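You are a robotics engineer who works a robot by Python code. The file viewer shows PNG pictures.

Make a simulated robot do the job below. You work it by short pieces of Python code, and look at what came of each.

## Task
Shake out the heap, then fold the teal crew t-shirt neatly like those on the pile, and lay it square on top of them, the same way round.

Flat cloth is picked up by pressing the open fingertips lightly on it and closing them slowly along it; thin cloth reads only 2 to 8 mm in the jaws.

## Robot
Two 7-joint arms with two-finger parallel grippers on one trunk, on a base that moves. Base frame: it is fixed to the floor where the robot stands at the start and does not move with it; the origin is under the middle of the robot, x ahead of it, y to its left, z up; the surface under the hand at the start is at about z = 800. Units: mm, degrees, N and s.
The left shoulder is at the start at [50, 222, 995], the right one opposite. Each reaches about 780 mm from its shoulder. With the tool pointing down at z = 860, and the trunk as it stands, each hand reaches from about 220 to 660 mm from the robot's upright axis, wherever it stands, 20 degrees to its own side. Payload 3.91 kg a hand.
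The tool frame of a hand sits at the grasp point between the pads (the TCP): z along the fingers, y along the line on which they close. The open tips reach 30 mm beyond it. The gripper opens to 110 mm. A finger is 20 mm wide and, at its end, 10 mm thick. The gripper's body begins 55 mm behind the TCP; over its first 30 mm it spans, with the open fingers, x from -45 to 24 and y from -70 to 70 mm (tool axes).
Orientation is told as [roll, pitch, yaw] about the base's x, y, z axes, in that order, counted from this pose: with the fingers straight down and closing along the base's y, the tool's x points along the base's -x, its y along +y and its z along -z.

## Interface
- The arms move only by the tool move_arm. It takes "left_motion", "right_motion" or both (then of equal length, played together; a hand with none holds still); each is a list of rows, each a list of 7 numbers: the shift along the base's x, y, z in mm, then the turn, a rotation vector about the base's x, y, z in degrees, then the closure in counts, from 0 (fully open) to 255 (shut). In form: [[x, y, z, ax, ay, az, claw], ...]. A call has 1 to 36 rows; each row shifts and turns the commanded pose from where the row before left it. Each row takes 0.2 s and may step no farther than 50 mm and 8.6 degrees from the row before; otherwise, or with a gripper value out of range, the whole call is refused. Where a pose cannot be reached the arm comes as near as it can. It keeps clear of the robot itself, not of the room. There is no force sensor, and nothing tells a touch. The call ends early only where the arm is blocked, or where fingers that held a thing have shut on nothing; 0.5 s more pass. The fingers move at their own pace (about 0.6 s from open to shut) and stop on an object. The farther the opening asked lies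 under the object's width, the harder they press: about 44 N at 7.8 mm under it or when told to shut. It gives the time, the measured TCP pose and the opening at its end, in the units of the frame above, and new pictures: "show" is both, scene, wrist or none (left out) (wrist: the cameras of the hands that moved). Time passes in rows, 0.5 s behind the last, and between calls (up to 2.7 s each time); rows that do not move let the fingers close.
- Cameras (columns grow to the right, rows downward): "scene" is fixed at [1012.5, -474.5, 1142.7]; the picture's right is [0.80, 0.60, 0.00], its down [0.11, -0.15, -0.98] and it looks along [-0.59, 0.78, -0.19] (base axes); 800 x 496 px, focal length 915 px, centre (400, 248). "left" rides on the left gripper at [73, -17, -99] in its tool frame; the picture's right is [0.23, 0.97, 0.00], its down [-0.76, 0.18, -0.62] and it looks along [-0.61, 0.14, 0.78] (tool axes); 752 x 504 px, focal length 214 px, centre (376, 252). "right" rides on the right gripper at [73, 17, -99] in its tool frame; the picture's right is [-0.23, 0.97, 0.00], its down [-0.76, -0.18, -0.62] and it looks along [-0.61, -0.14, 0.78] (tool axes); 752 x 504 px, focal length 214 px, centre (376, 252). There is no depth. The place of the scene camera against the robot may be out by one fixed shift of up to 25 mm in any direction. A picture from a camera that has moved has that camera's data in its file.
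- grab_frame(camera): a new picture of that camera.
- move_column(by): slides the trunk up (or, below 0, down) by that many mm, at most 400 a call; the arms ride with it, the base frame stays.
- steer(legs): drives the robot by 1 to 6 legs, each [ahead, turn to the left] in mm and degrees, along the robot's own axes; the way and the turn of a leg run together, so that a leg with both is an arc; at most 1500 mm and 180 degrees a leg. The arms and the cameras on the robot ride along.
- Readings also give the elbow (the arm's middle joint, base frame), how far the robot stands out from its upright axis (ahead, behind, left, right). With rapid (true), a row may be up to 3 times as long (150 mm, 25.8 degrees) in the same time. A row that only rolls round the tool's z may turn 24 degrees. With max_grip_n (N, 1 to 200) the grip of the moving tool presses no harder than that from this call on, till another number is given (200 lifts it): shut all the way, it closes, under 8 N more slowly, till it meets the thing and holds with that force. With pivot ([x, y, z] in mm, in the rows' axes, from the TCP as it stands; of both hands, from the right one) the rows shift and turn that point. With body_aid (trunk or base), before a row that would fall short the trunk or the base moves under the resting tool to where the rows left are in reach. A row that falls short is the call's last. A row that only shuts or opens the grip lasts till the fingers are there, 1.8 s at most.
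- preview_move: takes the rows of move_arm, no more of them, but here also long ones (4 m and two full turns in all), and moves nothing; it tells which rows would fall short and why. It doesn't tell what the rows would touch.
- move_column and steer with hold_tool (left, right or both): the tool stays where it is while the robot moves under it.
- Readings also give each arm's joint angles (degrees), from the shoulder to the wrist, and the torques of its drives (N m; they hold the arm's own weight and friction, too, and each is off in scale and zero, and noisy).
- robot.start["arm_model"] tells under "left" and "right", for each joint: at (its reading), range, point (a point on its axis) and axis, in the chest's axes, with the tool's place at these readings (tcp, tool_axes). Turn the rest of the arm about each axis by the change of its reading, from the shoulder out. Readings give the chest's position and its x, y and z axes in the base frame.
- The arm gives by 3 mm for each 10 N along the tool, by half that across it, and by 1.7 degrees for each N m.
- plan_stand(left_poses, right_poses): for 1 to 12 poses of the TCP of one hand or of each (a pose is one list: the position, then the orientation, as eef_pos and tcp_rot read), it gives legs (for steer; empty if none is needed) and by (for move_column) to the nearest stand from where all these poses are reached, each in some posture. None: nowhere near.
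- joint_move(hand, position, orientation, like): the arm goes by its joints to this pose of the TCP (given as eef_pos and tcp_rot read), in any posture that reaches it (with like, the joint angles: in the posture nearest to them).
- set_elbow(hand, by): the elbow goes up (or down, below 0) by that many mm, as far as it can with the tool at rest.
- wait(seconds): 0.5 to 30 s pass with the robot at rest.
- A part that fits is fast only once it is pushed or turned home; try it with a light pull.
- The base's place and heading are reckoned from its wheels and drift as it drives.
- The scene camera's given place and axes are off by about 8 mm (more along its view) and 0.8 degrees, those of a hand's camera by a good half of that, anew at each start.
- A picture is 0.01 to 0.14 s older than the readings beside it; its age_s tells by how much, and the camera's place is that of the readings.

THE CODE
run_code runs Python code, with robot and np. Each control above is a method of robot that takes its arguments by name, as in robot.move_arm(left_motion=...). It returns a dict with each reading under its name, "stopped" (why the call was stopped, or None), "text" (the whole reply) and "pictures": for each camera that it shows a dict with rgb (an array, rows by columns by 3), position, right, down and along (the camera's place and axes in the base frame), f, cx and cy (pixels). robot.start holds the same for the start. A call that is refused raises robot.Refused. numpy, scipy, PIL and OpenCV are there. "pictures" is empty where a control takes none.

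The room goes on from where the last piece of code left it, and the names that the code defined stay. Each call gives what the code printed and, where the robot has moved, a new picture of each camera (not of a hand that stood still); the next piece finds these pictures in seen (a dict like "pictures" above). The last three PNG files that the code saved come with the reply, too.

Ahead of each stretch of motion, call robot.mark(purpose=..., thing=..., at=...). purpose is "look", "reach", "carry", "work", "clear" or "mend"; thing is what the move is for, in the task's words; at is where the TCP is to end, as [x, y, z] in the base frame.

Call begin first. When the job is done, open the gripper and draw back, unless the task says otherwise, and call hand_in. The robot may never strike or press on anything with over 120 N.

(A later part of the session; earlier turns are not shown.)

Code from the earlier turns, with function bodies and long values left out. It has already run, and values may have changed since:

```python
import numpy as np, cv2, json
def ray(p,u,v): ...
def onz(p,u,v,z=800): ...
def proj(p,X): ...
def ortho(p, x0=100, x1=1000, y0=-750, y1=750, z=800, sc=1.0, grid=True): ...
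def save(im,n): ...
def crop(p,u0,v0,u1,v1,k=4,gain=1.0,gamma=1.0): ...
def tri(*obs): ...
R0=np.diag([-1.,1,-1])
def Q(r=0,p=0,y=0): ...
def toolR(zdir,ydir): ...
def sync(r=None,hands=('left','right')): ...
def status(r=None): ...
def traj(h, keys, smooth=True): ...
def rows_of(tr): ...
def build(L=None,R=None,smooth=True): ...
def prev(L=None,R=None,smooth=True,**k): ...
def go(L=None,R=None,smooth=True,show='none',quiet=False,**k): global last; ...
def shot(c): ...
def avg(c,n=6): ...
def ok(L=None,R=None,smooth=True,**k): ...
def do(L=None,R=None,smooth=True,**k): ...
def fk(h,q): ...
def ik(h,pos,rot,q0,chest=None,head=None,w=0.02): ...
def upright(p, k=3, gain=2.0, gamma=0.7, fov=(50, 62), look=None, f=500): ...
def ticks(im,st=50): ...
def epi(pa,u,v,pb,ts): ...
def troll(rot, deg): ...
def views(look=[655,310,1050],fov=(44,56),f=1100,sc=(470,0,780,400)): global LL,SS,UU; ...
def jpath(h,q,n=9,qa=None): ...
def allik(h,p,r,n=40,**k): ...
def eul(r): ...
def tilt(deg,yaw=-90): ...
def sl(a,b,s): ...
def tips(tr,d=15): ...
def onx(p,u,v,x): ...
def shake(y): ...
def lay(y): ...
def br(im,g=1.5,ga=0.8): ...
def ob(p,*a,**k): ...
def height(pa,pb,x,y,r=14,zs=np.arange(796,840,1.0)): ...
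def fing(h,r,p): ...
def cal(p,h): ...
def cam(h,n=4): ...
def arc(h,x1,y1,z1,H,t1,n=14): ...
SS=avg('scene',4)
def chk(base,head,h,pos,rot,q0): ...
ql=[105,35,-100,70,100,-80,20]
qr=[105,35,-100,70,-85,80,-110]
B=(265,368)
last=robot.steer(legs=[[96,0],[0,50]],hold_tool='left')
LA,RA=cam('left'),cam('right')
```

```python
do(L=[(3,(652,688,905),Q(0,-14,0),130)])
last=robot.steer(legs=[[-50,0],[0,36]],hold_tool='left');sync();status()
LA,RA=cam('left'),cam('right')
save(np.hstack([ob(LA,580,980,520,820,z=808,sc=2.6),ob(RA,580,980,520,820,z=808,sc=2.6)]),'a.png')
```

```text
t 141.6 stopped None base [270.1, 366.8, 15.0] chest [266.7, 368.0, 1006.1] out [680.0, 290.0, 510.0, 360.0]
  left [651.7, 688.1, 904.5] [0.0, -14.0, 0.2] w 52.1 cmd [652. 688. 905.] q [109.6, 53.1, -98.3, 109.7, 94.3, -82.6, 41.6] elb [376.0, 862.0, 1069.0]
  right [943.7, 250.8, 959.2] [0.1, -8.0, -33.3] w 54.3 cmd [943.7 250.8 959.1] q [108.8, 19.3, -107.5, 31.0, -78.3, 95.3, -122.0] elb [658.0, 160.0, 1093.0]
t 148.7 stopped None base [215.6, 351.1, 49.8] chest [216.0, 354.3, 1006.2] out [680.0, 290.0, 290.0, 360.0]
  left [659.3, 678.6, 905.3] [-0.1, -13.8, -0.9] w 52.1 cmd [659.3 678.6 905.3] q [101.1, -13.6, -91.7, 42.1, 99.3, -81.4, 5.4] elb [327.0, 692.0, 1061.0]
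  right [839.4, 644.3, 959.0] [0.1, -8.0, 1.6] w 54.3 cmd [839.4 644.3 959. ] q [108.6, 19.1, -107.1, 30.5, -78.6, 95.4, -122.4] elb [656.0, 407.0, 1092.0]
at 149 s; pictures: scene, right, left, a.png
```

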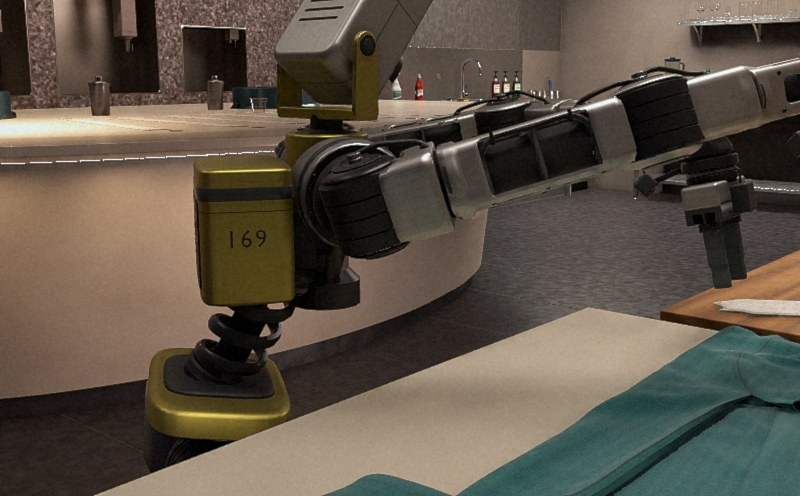

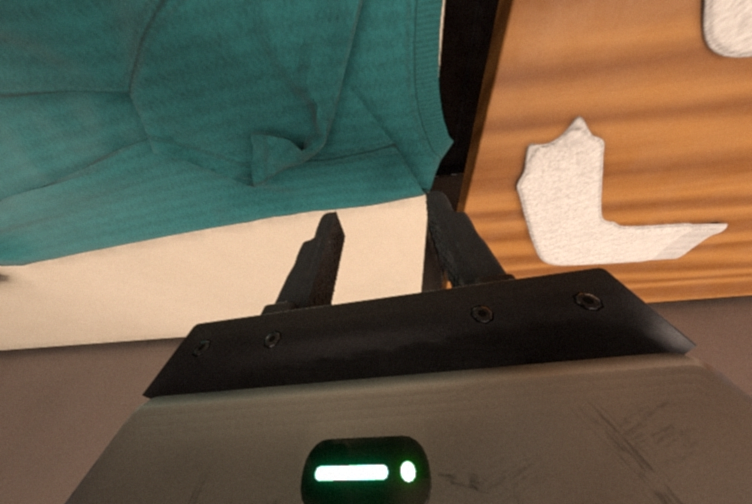

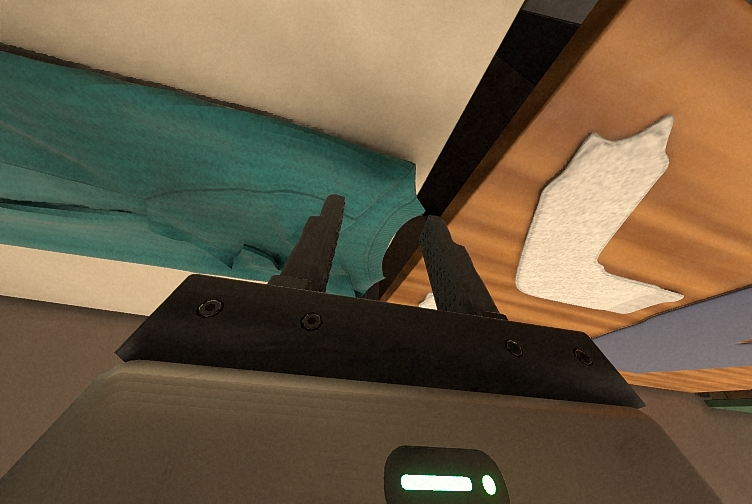

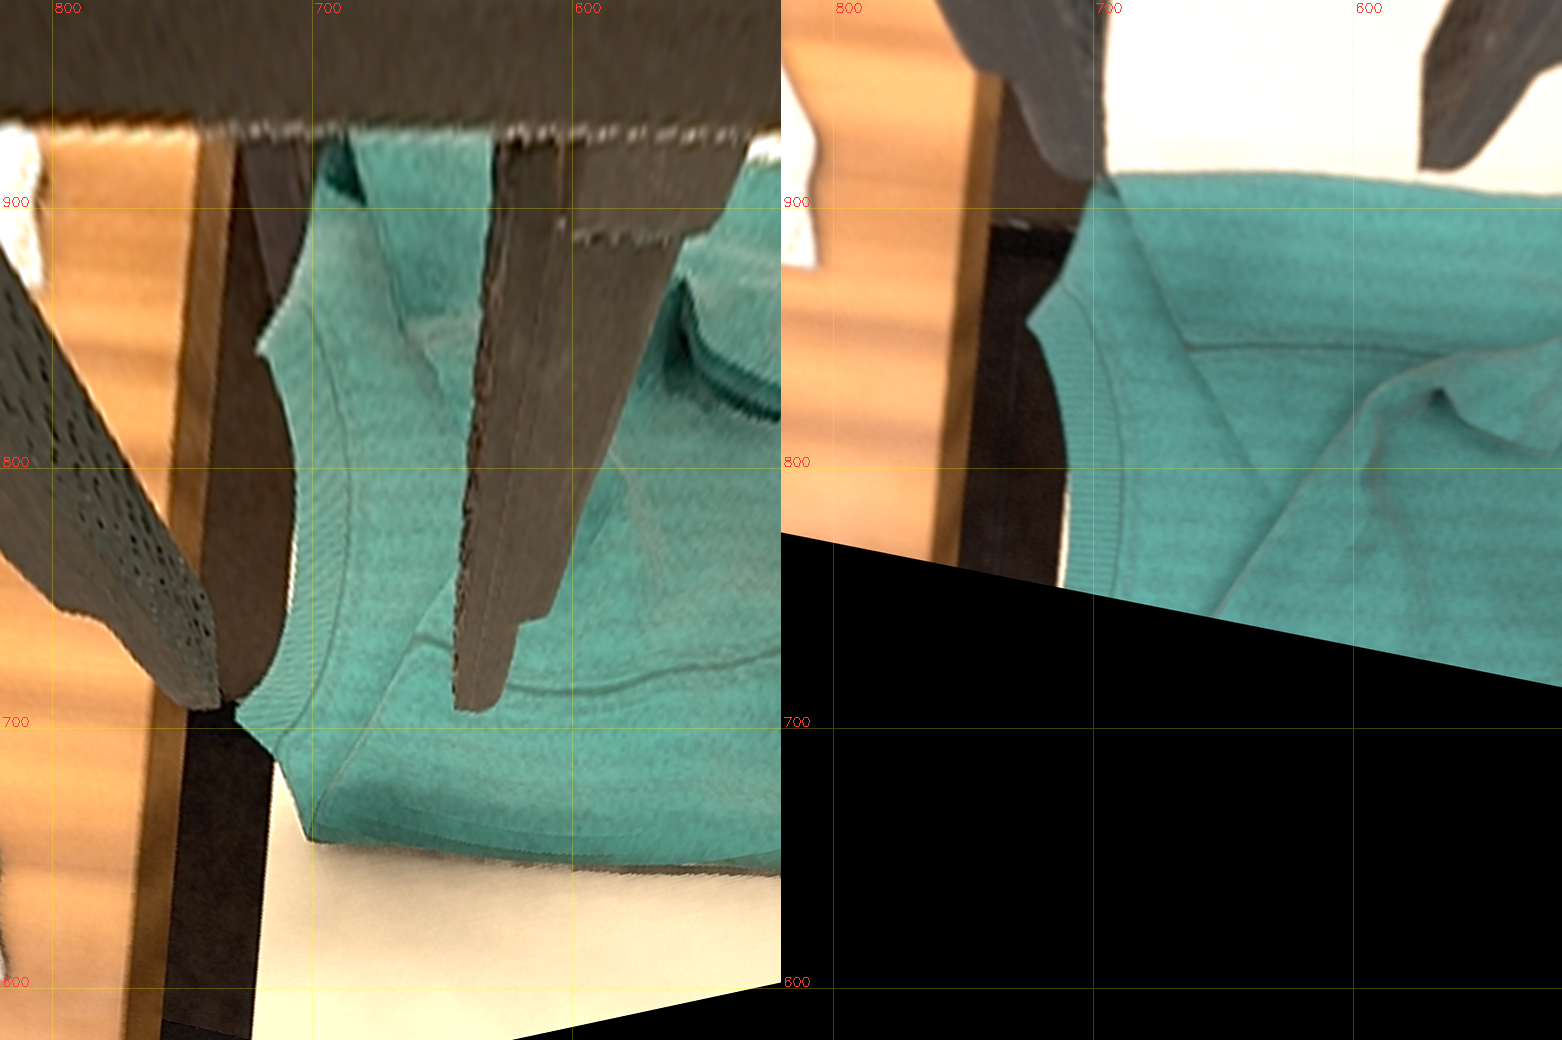

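```python
last=robot.steer(legs=[[42,0]]);sync();status()
LA,RA=cam('left'),cam('right')
save(np.hstack([ob(LA,620,960,600,800,z=808,sc=3.5),ob(RA,620,960,600,800,z=808,sc=3.5)]),'a.png')
Rl,Rr=Q(-4,-7,0),Q(-3,-13,0)
L=[(4,(672,695,862),Rl,153),(3,(672,695,832),Rl,153)]
R=[(4,(885,691,862),Rr,153),(3,(885,691,834),Rr,153)]
print(ok(L,R))
```

```text
t 151.2 stopped stopped in leg 1: the robot was blocked (the scanner: something stands in the base's way); the commanded pose is now the measured one base [228.7, 365.1, 50.0] chest [225.0, 365.0, 1006.2] out [680.0, 290.0, 290.0, 360.0]
  left [668.2, 689.3, 905.3] [-0.1, -13.8, -0.9] w 52.1 cmd [668.2 689.3 905.3] q [101.1, -13.6, -91.7, 42.2, 99.3, -81.4, 5.4] elb [336.0, 702.0, 1061.0]
  right [848.5, 654.8, 959.0] [0.1, -7.9, 1.6] w 54.3 cmd [848.5 654.8 959. ] q [108.6, 19.0, -107.1, 30.3, -78.6, 95.5, -122.5] elb [664.0, 418.0, 1092.0]
right hand would fall short: row 2, 3 (row 2: the arm is stretched; short by 27.0 mm and 1.0 degrees; no clear posture reaches the last pose from here; it does with the base 100.0 mm ahead and 0.0 to the left; it does with the tool turned by [29.0, 0.0, 7.0] degrees about the base axes; with body_aid the robot looks for a place from which the rows are in reach)
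False
at 151 s; pictures: scene, right, left, a.png
```

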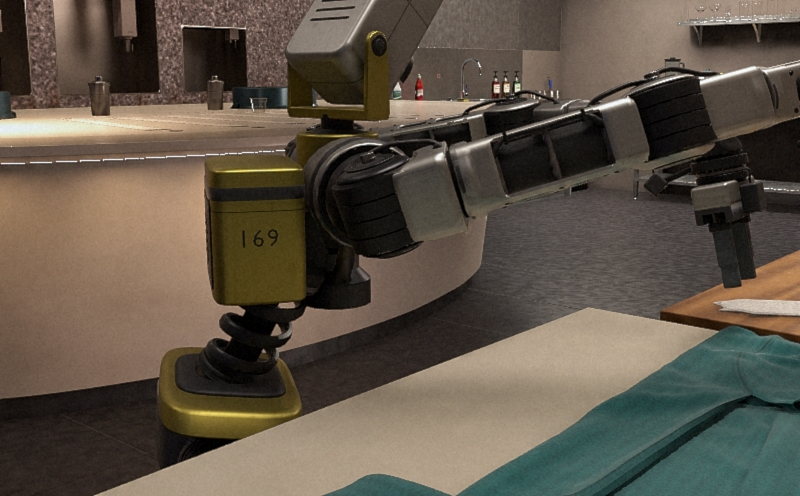

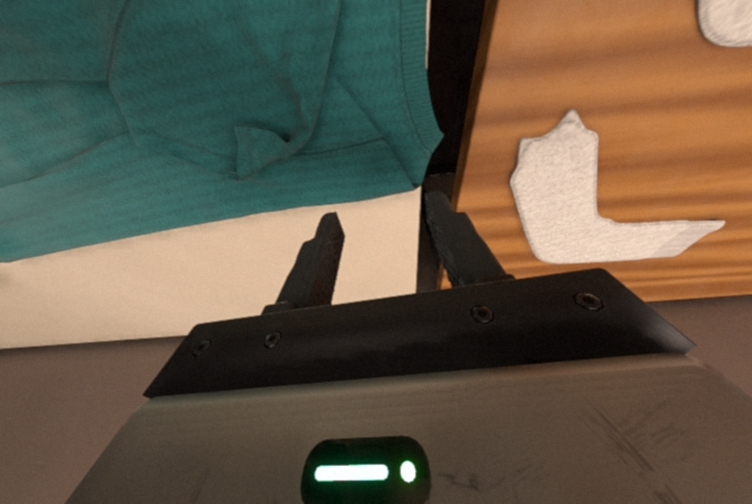

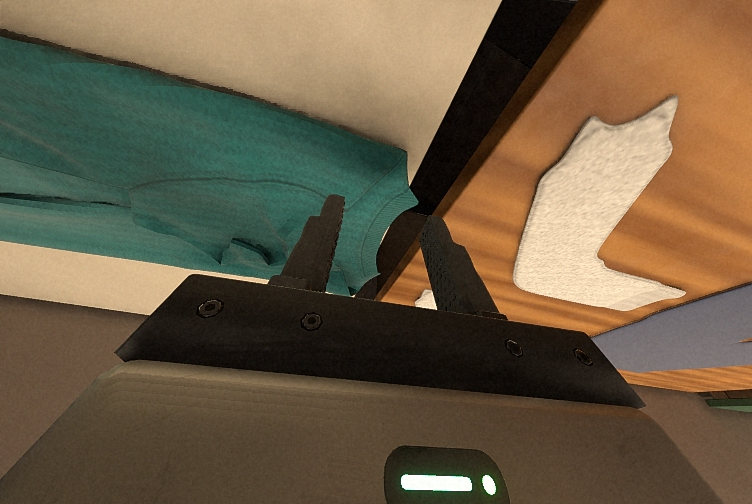

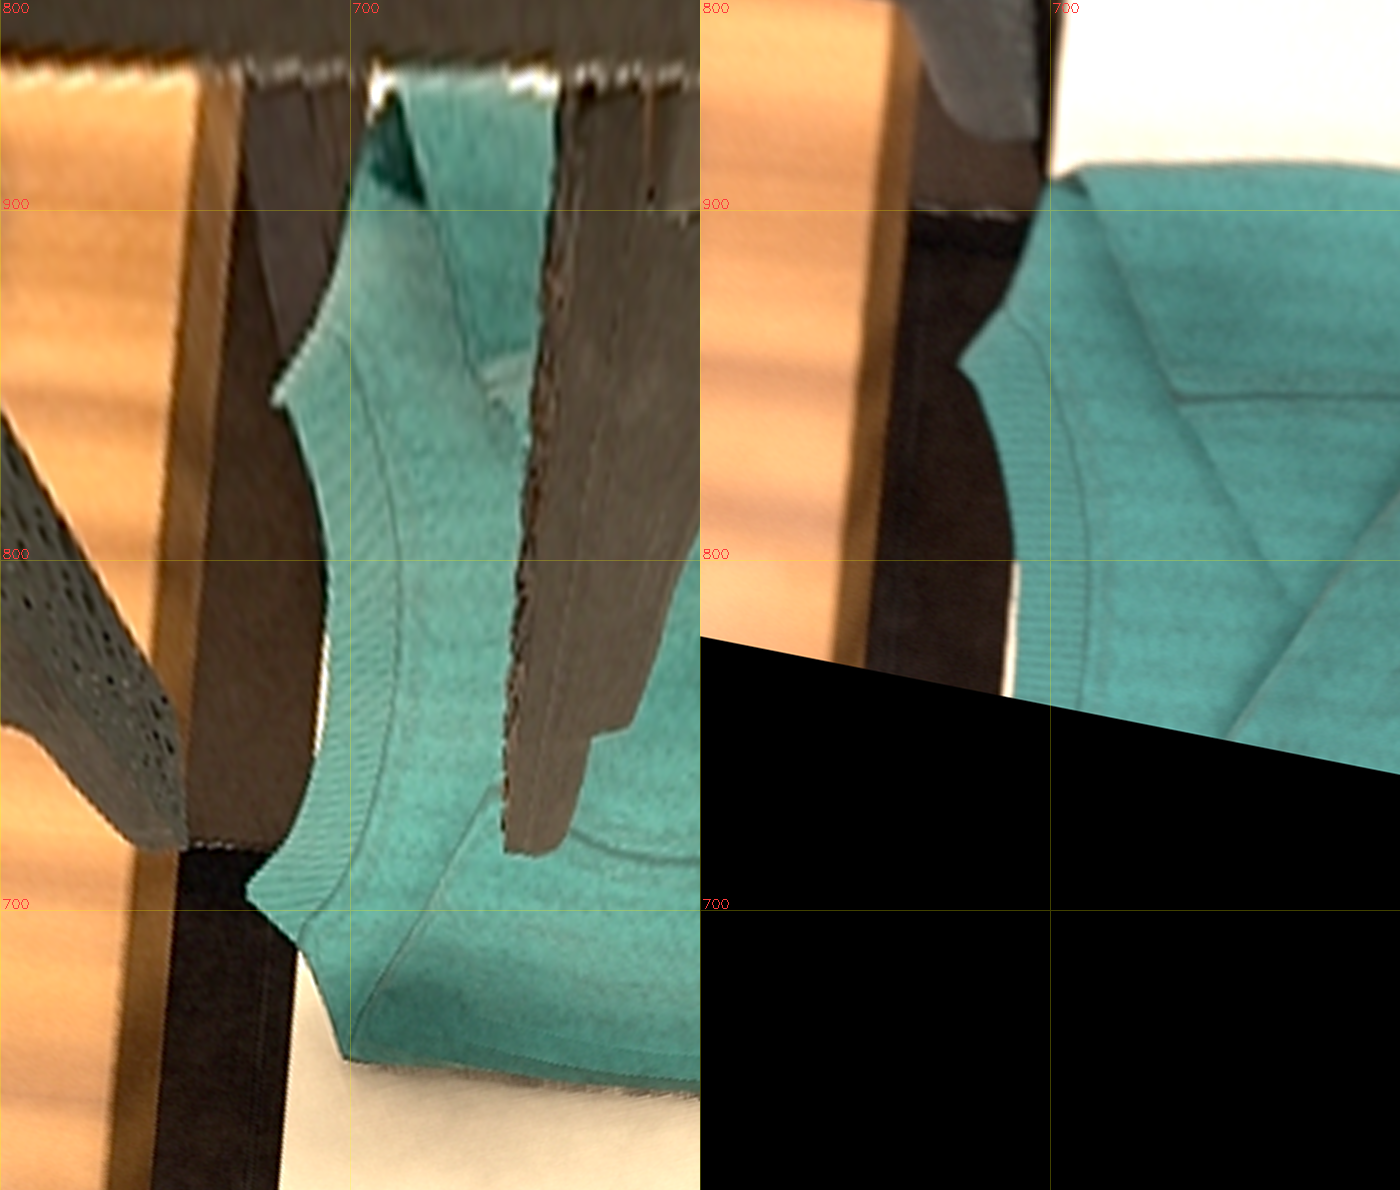

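```python
Rl,Rr=Q(-4,-9,0),Q(-3,-27,0)
L=[(4,(670,695,862),Rl,153),(3,(670,695,832.5),Rl,153)]
R=[(4,(872,686,875),Rr,153),(3,(879,690,835),Rr,153)]
do(L,R)
LA,RA=cam('left',3),cam('right',3)
save(np.hstack([crop(LA,280,120,500,310,4,2.0,0.7),crop(RA,280,120,500,310,4,2.0,0.7)]),'a.png')
def tipz(h):
    M=Q(*last[h+'_tcp_rot']).as_matrix()@R0;t=np.array(last[h+'_eef_pos']);w=last[h+'_grip_width']/2
    return [[(t+M@np.array([sx*10,sy*(w+d),30])).round(1).tolist() for sx in(1,)] for sy in(-1,1) for d in(0,9)]
print(tipz('left'));print(tipz('right'))
```

```text
t 153.0 stopped None base [228.6, 365.1, 50.0] chest [224.8, 364.9, 1006.3] out [710.0, 290.0, 290.0, 350.0]
  left [669.9, 694.9, 833.8] [-4.0, -9.0, -0.1] w 44.1 cmd [670.  695.  832.5] q [92.4, -19.0, -92.1, 29.5, 97.9, -81.7, -2.1] elb [353.0, 682.0, 1017.0]
  right [879.3, 689.6, 835.6] [-2.8, -27.0, -0.1] w 43.3 cmd [879. 690. 835.] q [97.0, 14.6, -115.9, 33.7, -92.6, 75.3, -108.4] elb [659.0, 445.0, 1033.0]
[[[664.4, 670.8, 804.2]], [[664.3, 661.8, 804.8]], [[665.0, 714.8, 801.2]], [[665.1, 723.8, 800.5]]]
[[[883.5, 666.5, 805.3]], [[883.3, 657.5, 805.7]], [[884.5, 709.7, 803.4]], [[884.7, 718.7, 803.0]]]
at 153 s; pictures: scene, right, left, a.png
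```

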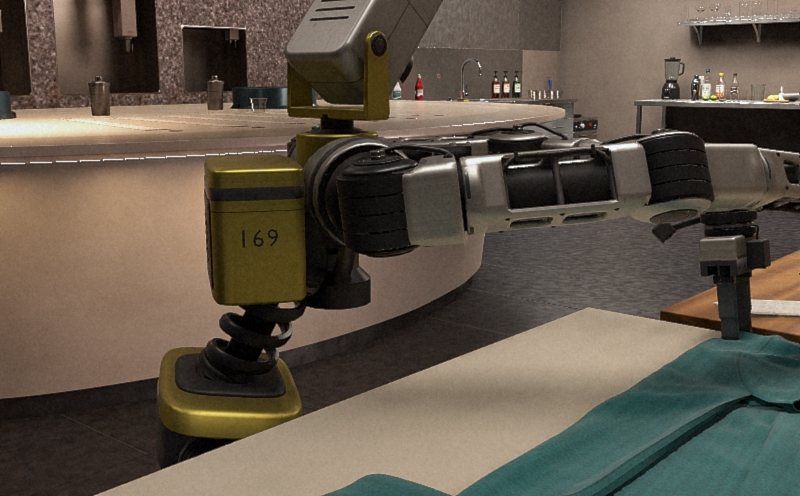

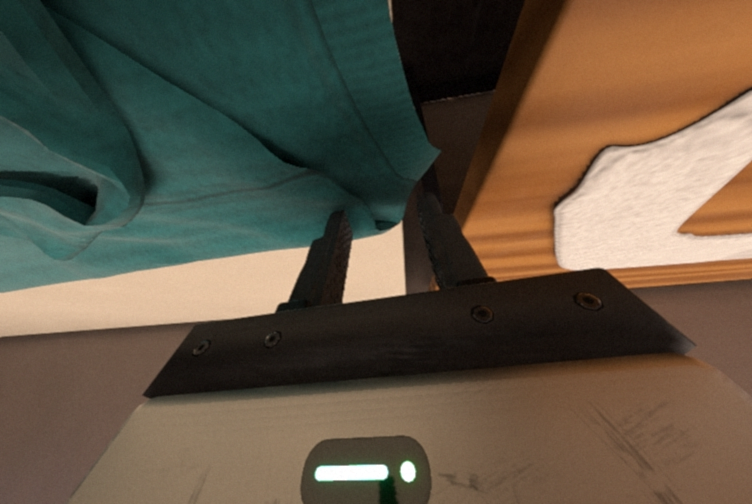

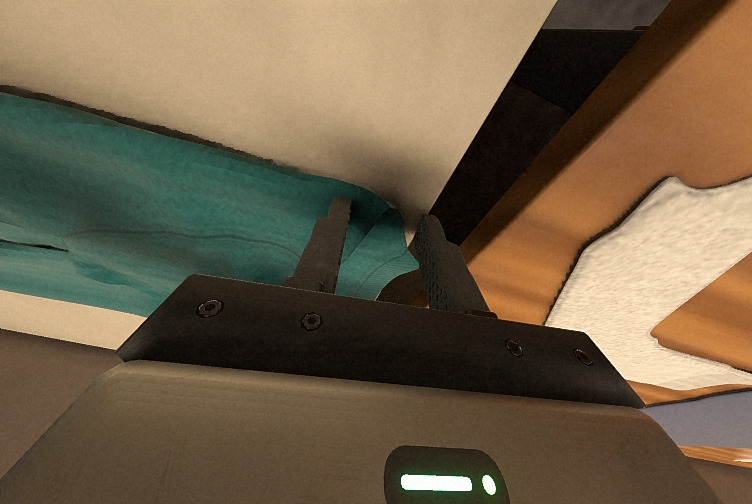

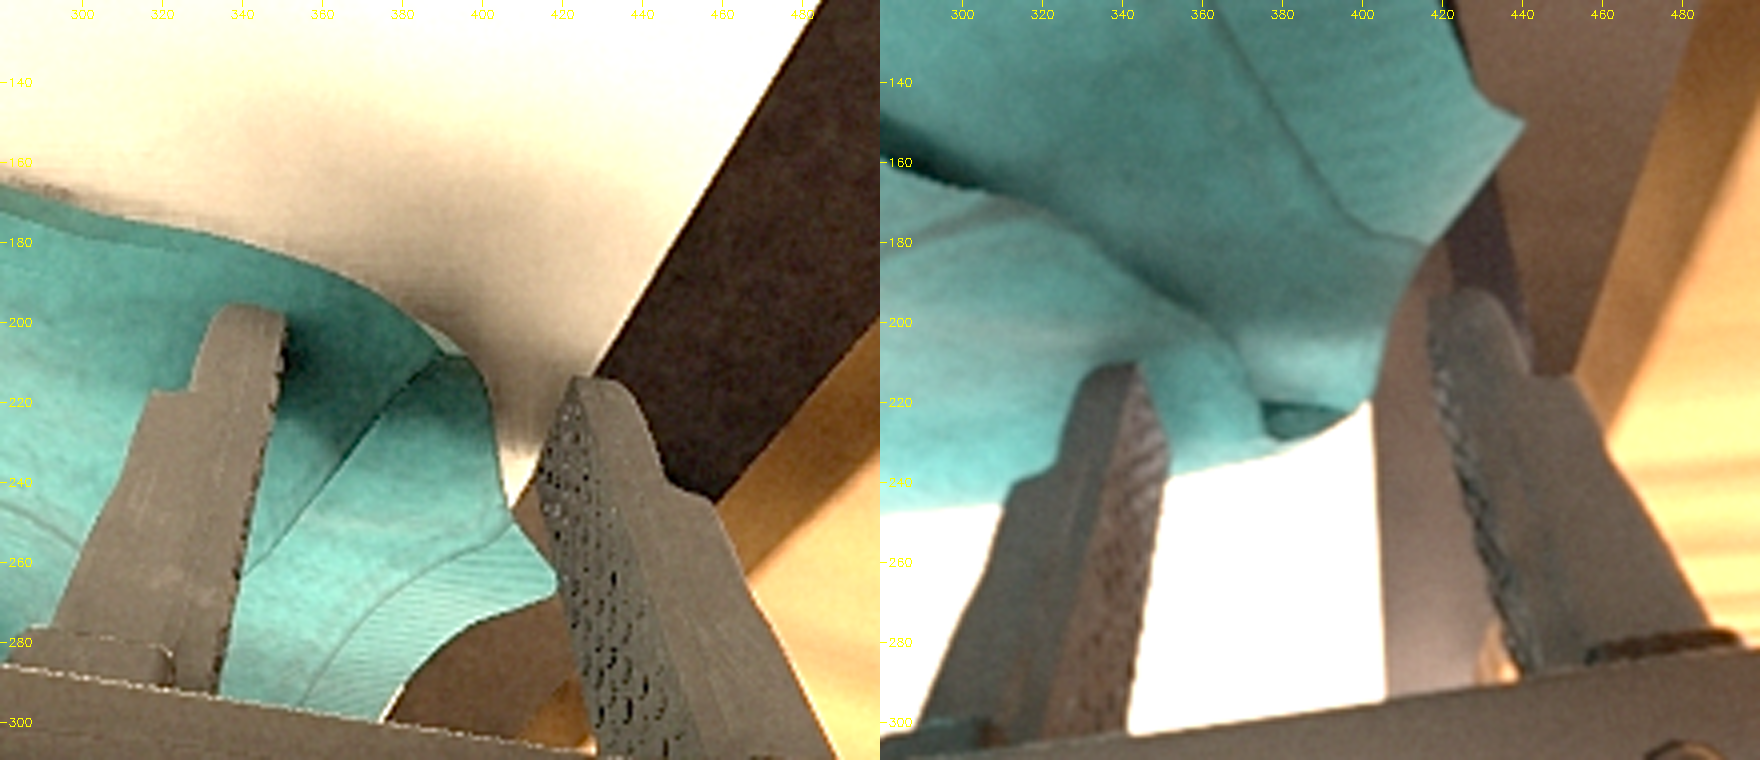

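```python
do([(1,(670,695,832.5),None,153),(6,(670,675,833.3),None,255),(1,None,None,255)],[(1,(879,690,833.5),None,153),(6,(879,670,834),None,255),(1,None,None,255)],smooth=False)
robot.mark(purpose='work',thing='t-shirt (fold the collar half onto the hem)',at=[880,100,860])
do([(3,(668,668,885),None,255)],[(3,(877,663,886),None,255)])
LA,RA=cam('left',3),cam('right',3)
save(np.hstack([crop(LA,280,120,500,310,4,2.0,0.7),crop(RA,280,120,500,310,4,2.0,0.7)]),'a.png')
```

```text
t 155.1 stopped None base [228.7, 365.1, 50.0] chest [224.6, 364.9, 1006.2] out [700.0, 290.0, 290.0, 380.0]
  left [669.5, 676.0, 834.9] [-4.1, -9.1, 0.1] w 7.6 cmd [670.  675.  833.3] q [92.6, -18.2, -91.8, 34.7, 97.2, -81.3, 2.6] elb [351.0, 685.0, 1018.0]
  right [878.5, 670.0, 835.3] [-3.0, -27.1, 0.1] w 1.9 cmd [879. 670. 834.] q [99.5, 20.6, -117.0, 44.7, -94.1, 75.1, -103.7] elb [677.0, 419.0, 1044.0]
t 156.2 stopped None base [228.6, 365.1, 50.0] chest [225.1, 365.0, 1005.8] out [690.0, 290.0, 290.0, 390.0]
  left [668.4, 667.8, 885.0] [-4.2, -9.0, 0.1] w 4.6 cmd [668. 668. 885.] q [98.8, -18.8, -91.7, 34.4, 102.0, -85.1, 3.4] elb [351.0, 680.0, 1048.0]
  right [876.2, 662.9, 886.4] [-3.0, -27.0, 0.2] w 1.9 cmd [877. 663. 886.] q [105.1, 22.4, -115.9, 47.5, -93.1, 80.0, -105.2] elb [678.0, 407.0, 1071.0]
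at 156 s; pictures: scene, right, left, a.png
```

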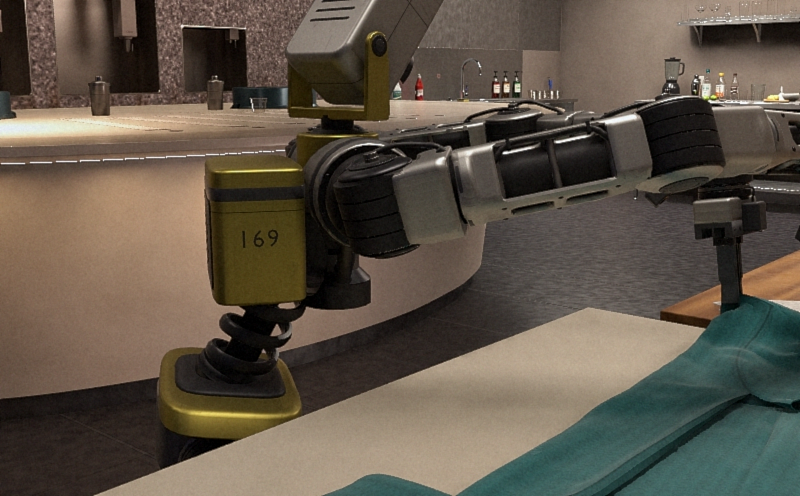

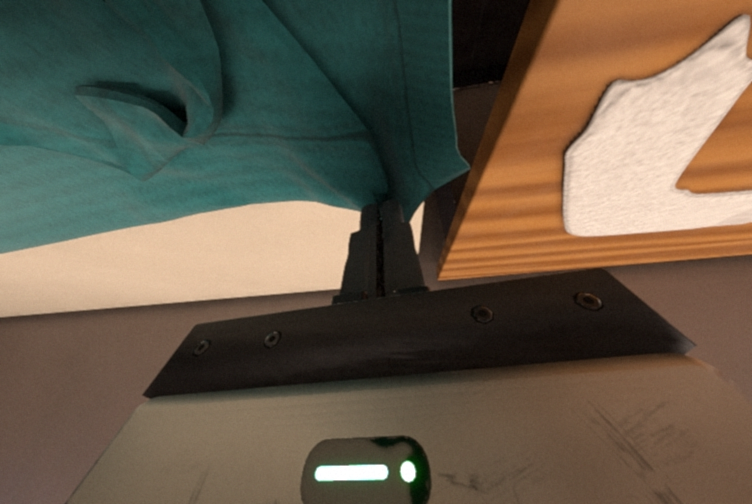

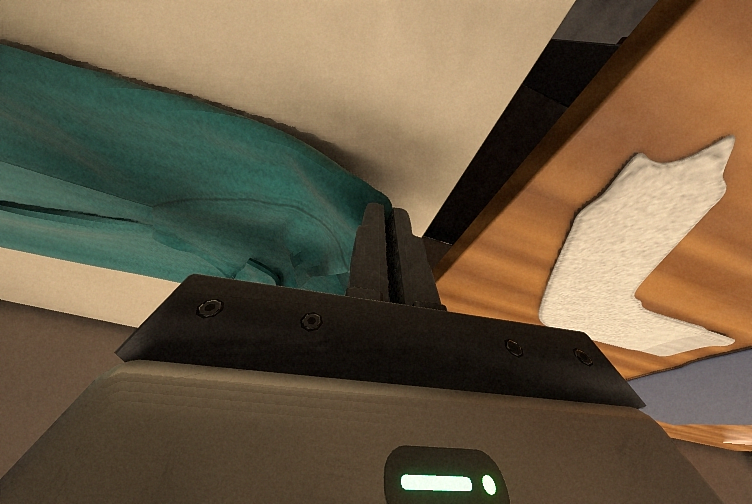

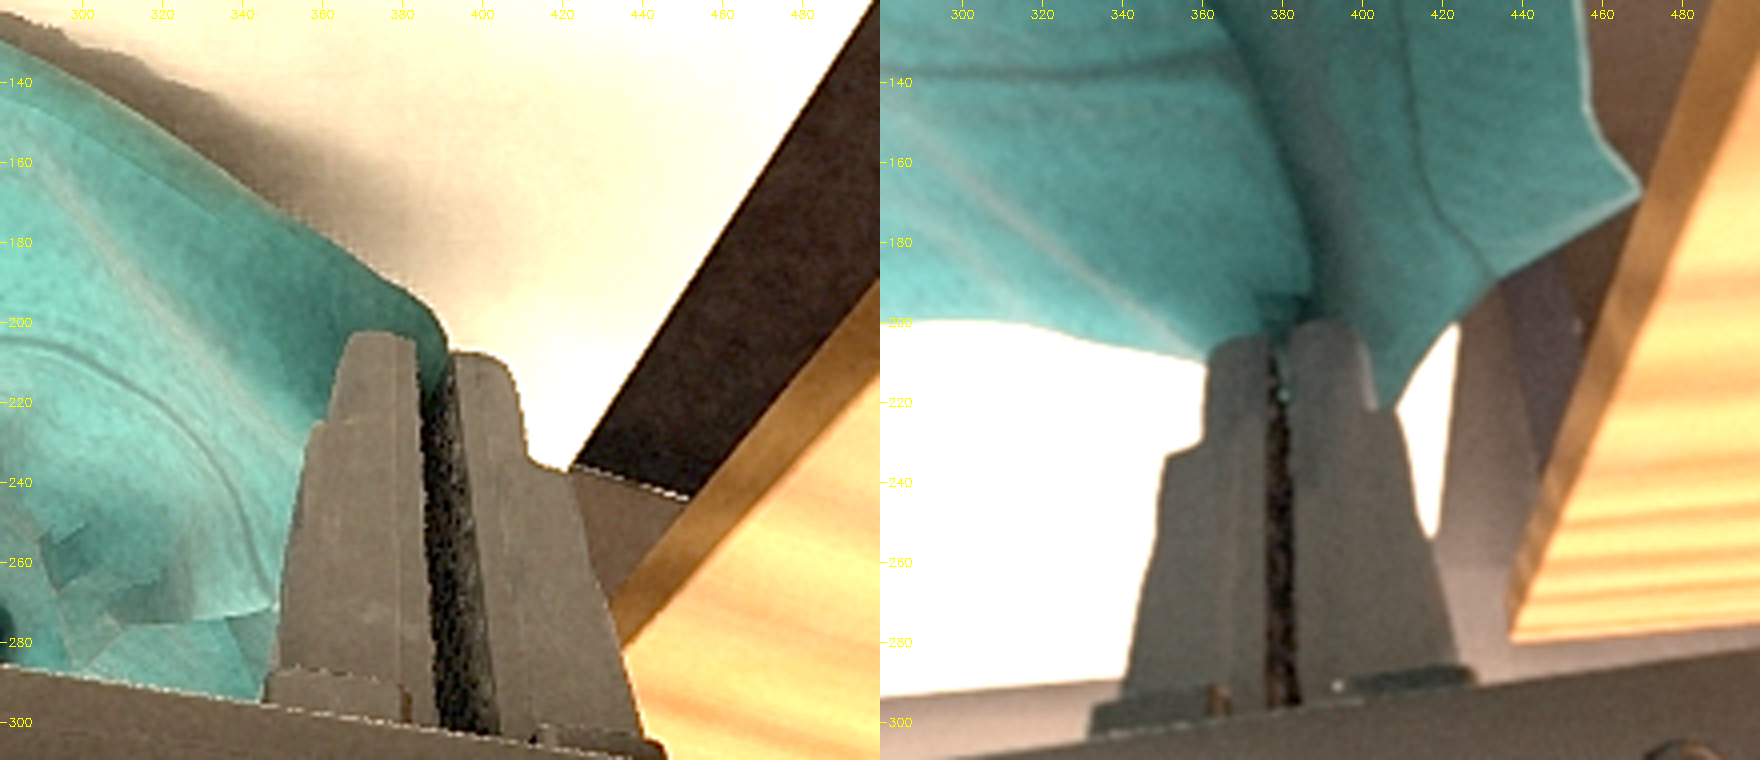

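```python
robot.mark(purpose='mend',thing='far shoulder of the t-shirt',at=[884,655,834])
Rr=Q(-5,-20,0)
do([(5,(668,640,868),None,255)],[(2,(878,638,870),Q(-4,-24,0),255),(3,(881,634,840),Rr,255)])
do(R=[(2,(881,640,843),None,220),(1,None,None,210),(3,(881,657,872),None,140)])
RA=cam('right',3)
save(np.hstack([crop(RA,240,100,520,310,4,2.0,0.7),ob(RA,780,960,580,740,z=808,sc=840/180)[:840]]),'a.png')
```

```text
t 157.7 stopped None base [228.6, 365.1, 50.0] chest [224.6, 364.8, 1005.9] out [680.0, 290.0, 290.0, 410.0]
  left [667.7, 639.7, 867.9] [-4.1, -9.1, 0.1] w 4.6 cmd [668. 640. 868.] q [97.3, -18.7, -92.2, 40.7, 100.5, -82.7, 9.3] elb [351.0, 682.0, 1040.0]
  right [879.9, 633.9, 842.0] [-5.0, -20.2, 0.1] w 1.9 cmd [881. 634. 840.] q [101.2, 26.4, -114.9, 48.2, -90.0, 80.0, -108.0] elb [691.0, 392.0, 1051.0]
t 159.3 stopped None base [228.6, 365.1, 50.0] chest [224.9, 364.9, 1005.9] out [700.0, 290.0, 290.0, 370.0]
  left [667.9, 640.0, 867.9] [-4.1, -9.1, 0.1] w 4.6 cmd [668. 640. 868.] q [97.4, -18.7, -92.2, 40.6, 100.5, -82.7, 9.2] elb [351.0, 682.0, 1040.0]
  right [880.7, 656.2, 872.4] [-5.0, -20.0, 0.1] w 49.8 cmd [881. 657. 872.] q [101.4, 19.6, -113.2, 36.3, -88.4, 83.5, -113.8] elb [672.0, 422.0, 1055.0]
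at 160 s; pictures: scene, right, left, a.png
```

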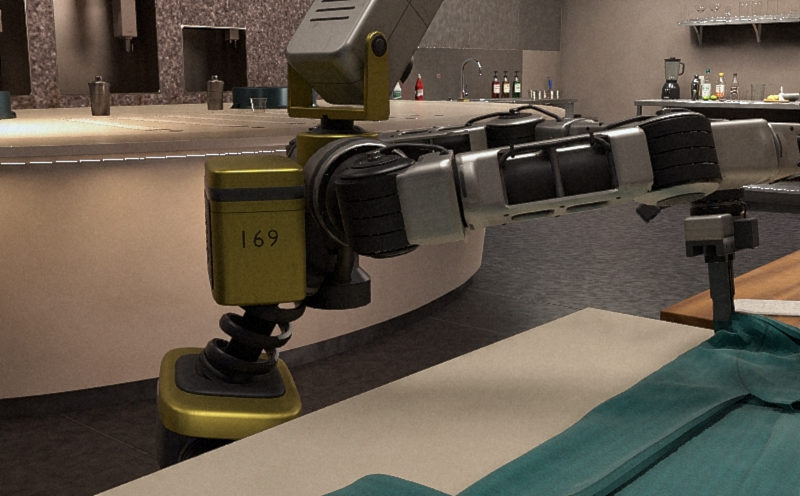

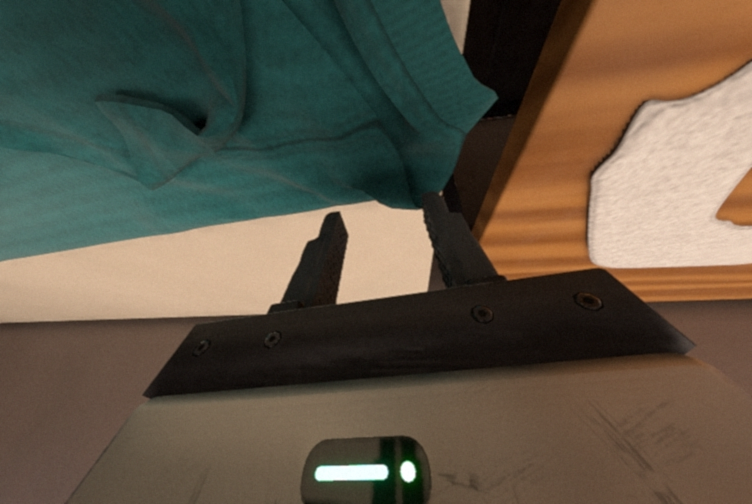

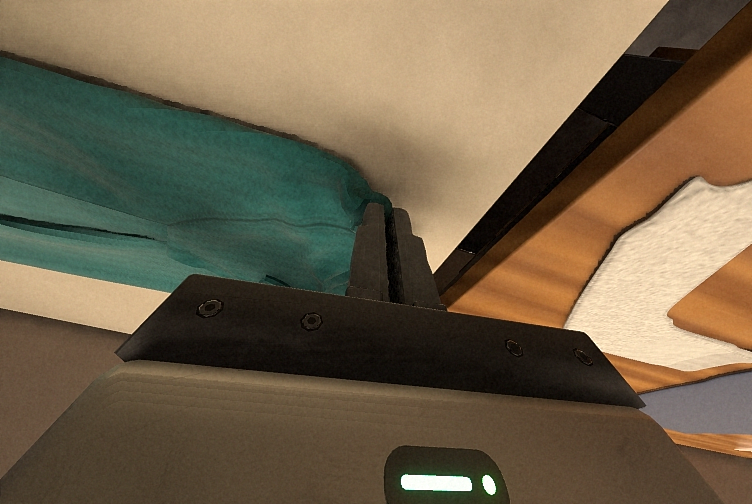

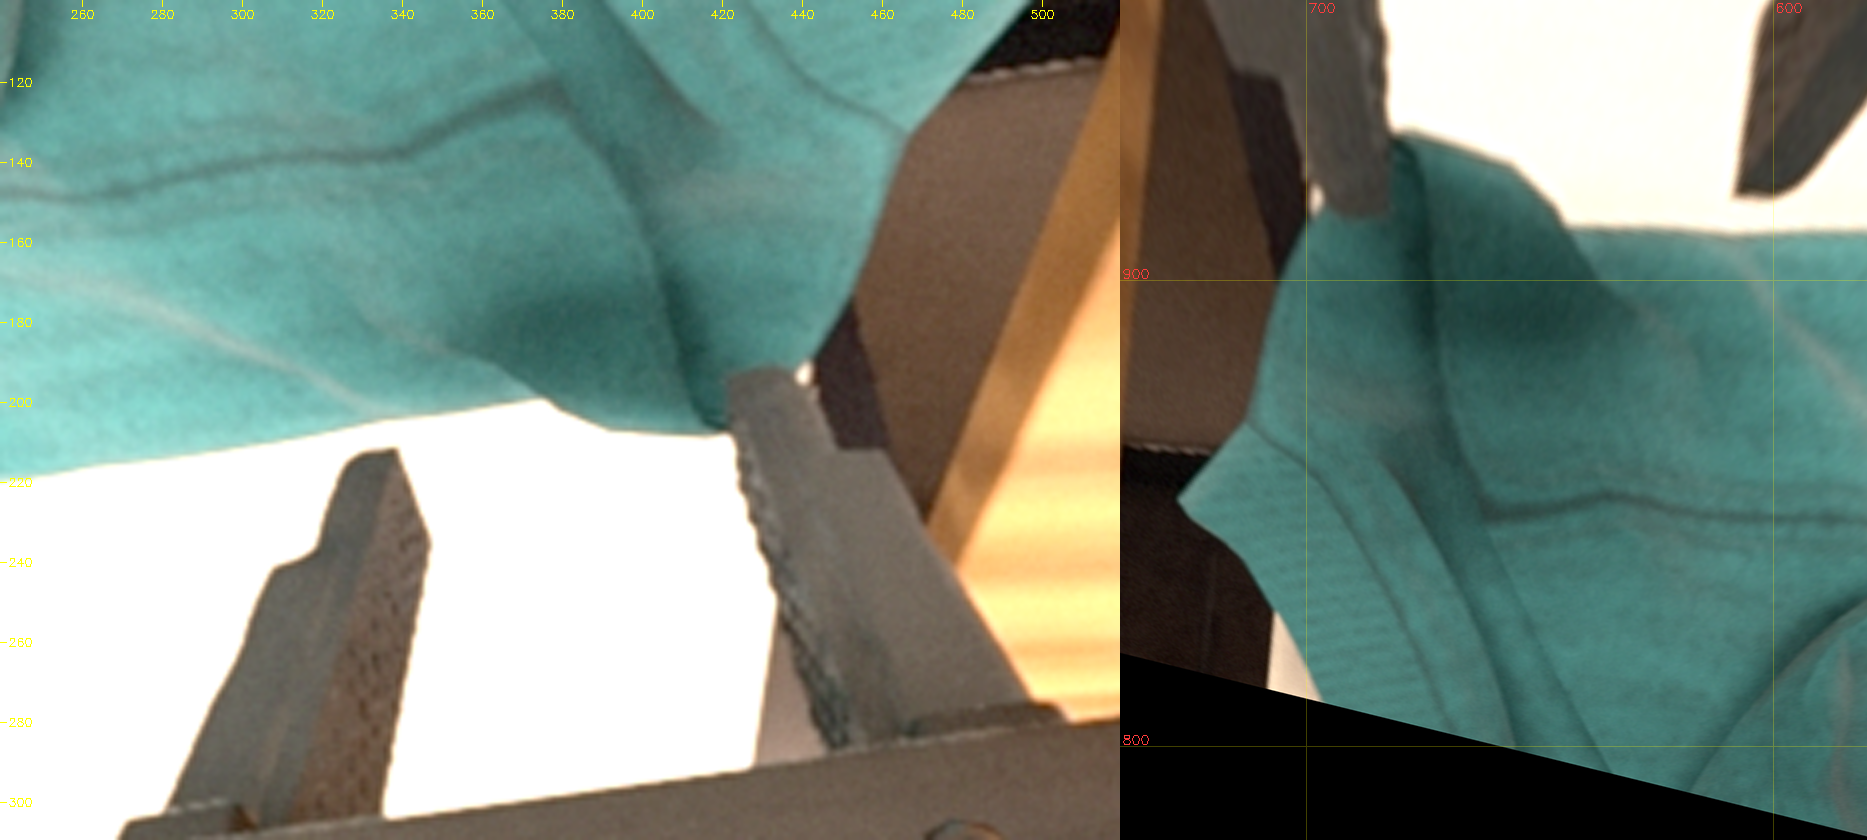

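```python
RB=RA
Rr=Q(-6,-27,0)
do(R=[(3,(876,693,868),Rr,145)])
RA=cam('right',3)
for xy in [(868,708),(845,722),(885,700),(880,672),(905,665),(848,660)]: print(xy,height(RA,RB,*xy,r=10,zs=np.arange(796,845,1.0)))
do(R=[(3,(877,692,834.5),Rr,145)])
print(tipz('right'))
RA=cam('right',3)
save(crop(RA,280,120,500,310,5,2.0,0.7),'a.png')
```

```text
t 160.8 stopped None base [228.7, 365.1, 50.0] chest [225.0, 365.0, 1005.9] out [720.0, 290.0, 290.0, 320.0]
  left [668.0, 639.9, 867.8] [-4.1, -9.1, 0.1] w 4.6 cmd [668. 640. 868.] q [97.4, -18.7, -92.2, 40.7, 100.5, -82.7, 9.2] elb [351.0, 682.0, 1040.0]
  right [875.2, 693.0, 868.1] [-6.0, -27.0, 0.1] w 46.7 cmd [876. 693. 868.] q [98.1, 9.3, -115.4, 24.4, -91.9, 81.3, -113.4] elb [641.0, 465.0, 1039.0]
(868, 708) (np.float64(822.0), 0.46)
(845, 722) (np.float64(824.0), 0.66)
(885, 700) (np.float64(817.0), 0.51)
(880, 672) (np.float64(819.0), 0.65)
(905, 665) (np.float64(828.0), 0.63)
(848, 660) (np.float64(806.0), 0.77)
t 161.9 stopped None base [228.7, 365.1, 50.0] chest [224.9, 364.9, 1005.9] out [720.0, 290.0, 290.0, 330.0]
  left [667.9, 640.0, 867.9] [-4.1, -9.1, 0.1] w 4.6 cmd [668. 640. 868.] q [97.4, -18.7, -92.2, 40.7, 100.5, -82.7, 9.2] elb [351.0, 682.0, 1040.0]
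  right [876.7, 692.1, 834.7] [-6.0, -27.1, 0.1] w 46.7 cmd [877.  692.  834.5] q [95.0, 9.7, -115.8, 25.1, -92.6, 78.3, -111.7] elb [643.0, 465.0, 1023.0]
[[[880.3, 665.7, 805.8]], [[879.9, 656.8, 806.6]], [[882.5, 712.2, 801.4]], [[882.9, 721.1, 800.6]]]
at 162 s; pictures: scene, right, a.png
```

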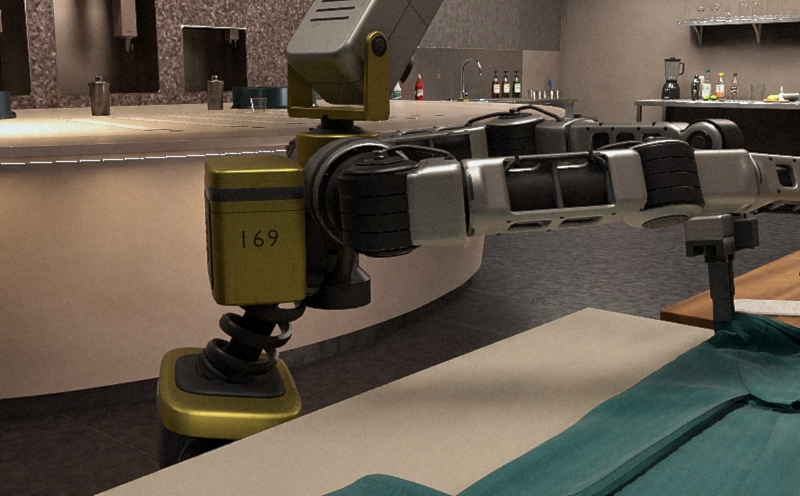

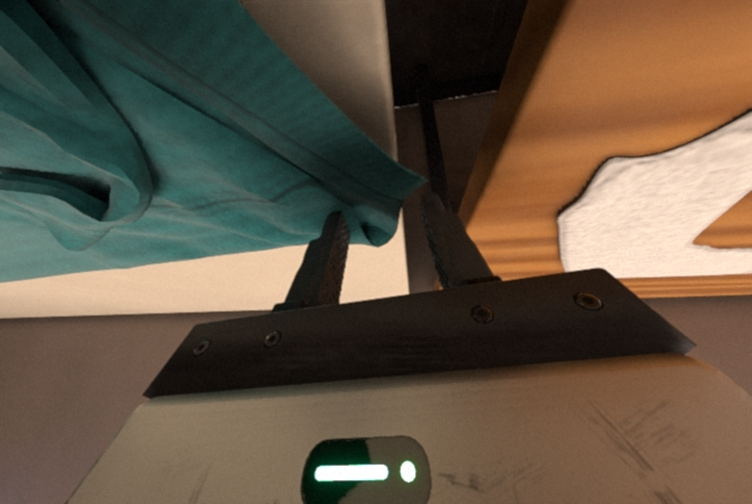

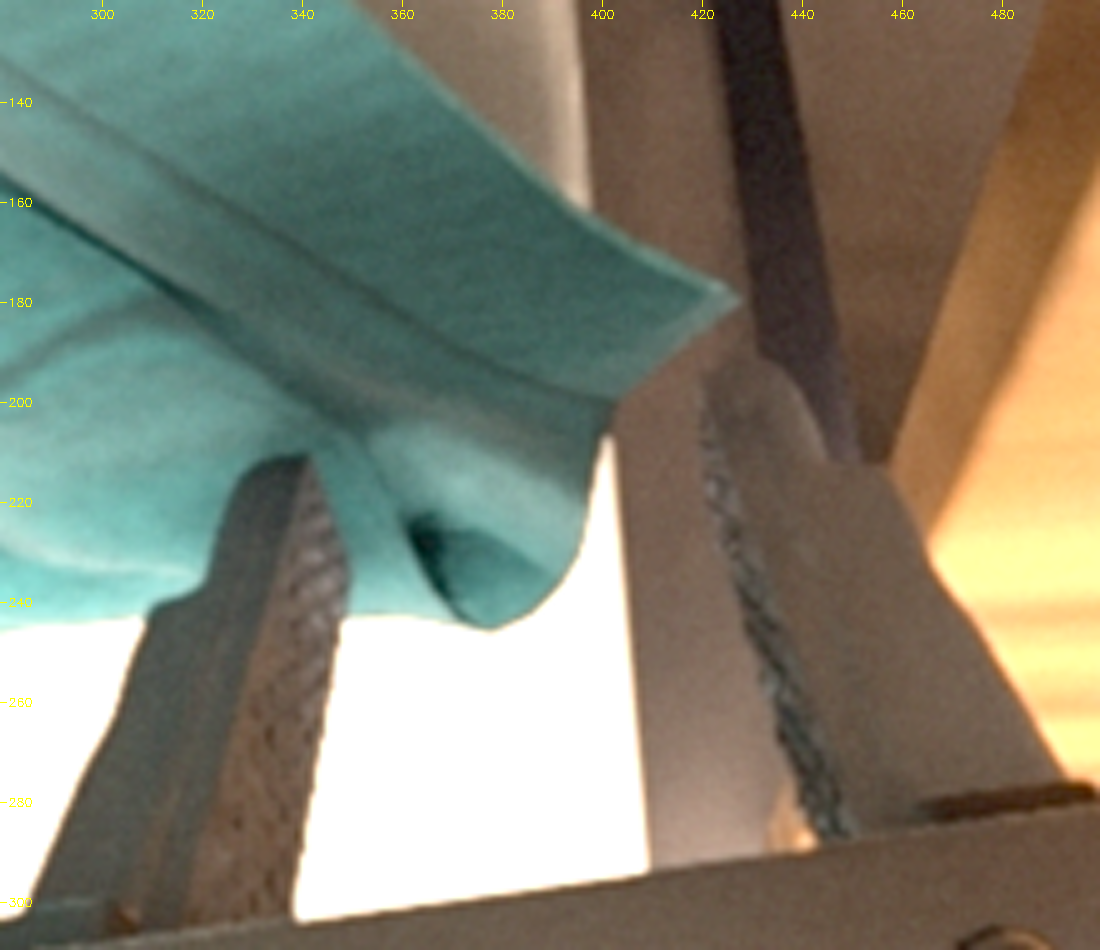

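```python
do(R=[(1,(877,690,835.3),None,150),(6,(877,668,835.3),None,255),(1,None,None,255)],smooth=False)
robot.mark(purpose='work',thing='t-shirt (fold the collar half onto the hem)',at=[880,100,860])
do([(4,(668,650,915),None,255)],[(4,(877,650,915),None,255)])
LA,RA=cam('left',3),cam('right',3)
save(np.hstack([crop(LA,280,120,500,310,4,2.0,0.7),crop(RA,280,120,500,310,4,2.0,0.7)]),'a.png')
```

```text
t 163.8 stopped None base [228.7, 365.1, 50.0] chest [224.8, 364.9, 1005.9] out [700.0, 290.0, 290.0, 370.0]
  left [667.8, 639.9, 867.9] [-4.1, -9.1, 0.1] w 4.6 cmd [668. 640. 868.] q [97.3, -18.7, -92.2, 40.7, 100.5, -82.7, 9.2] elb [351.0, 682.0, 1040.0]
  right [876.0, 668.2, 836.6] [-5.9, -27.4, 0.1] w 2.3 cmd [877.  668.  835.3] q [99.2, 18.8, -117.1, 42.4, -94.4, 78.0, -104.1] elb [671.0, 427.0, 1043.0]
t 165.1 stopped None base [228.7, 365.1, 50.0] chest [225.1, 365.0, 1005.8] out [680.0, 290.0, 290.0, 390.0]
  left [667.7, 650.5, 915.0] [-4.2, -9.0, 0.1] w 4.6 cmd [668. 650. 915.] q [101.7, -20.1, -88.5, 34.7, 101.6, -88.1, 5.6] elb [352.0, 673.0, 1061.0]
  right [876.0, 650.1, 914.6] [-6.0, -27.2, 0.2] w 2.3 cmd [877. 650. 915.] q [107.8, 22.5, -115.5, 47.3, -93.2, 85.2, -106.6] elb [676.0, 404.0, 1084.0]
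at 165 s; pictures: scene, right, left, a.png
```

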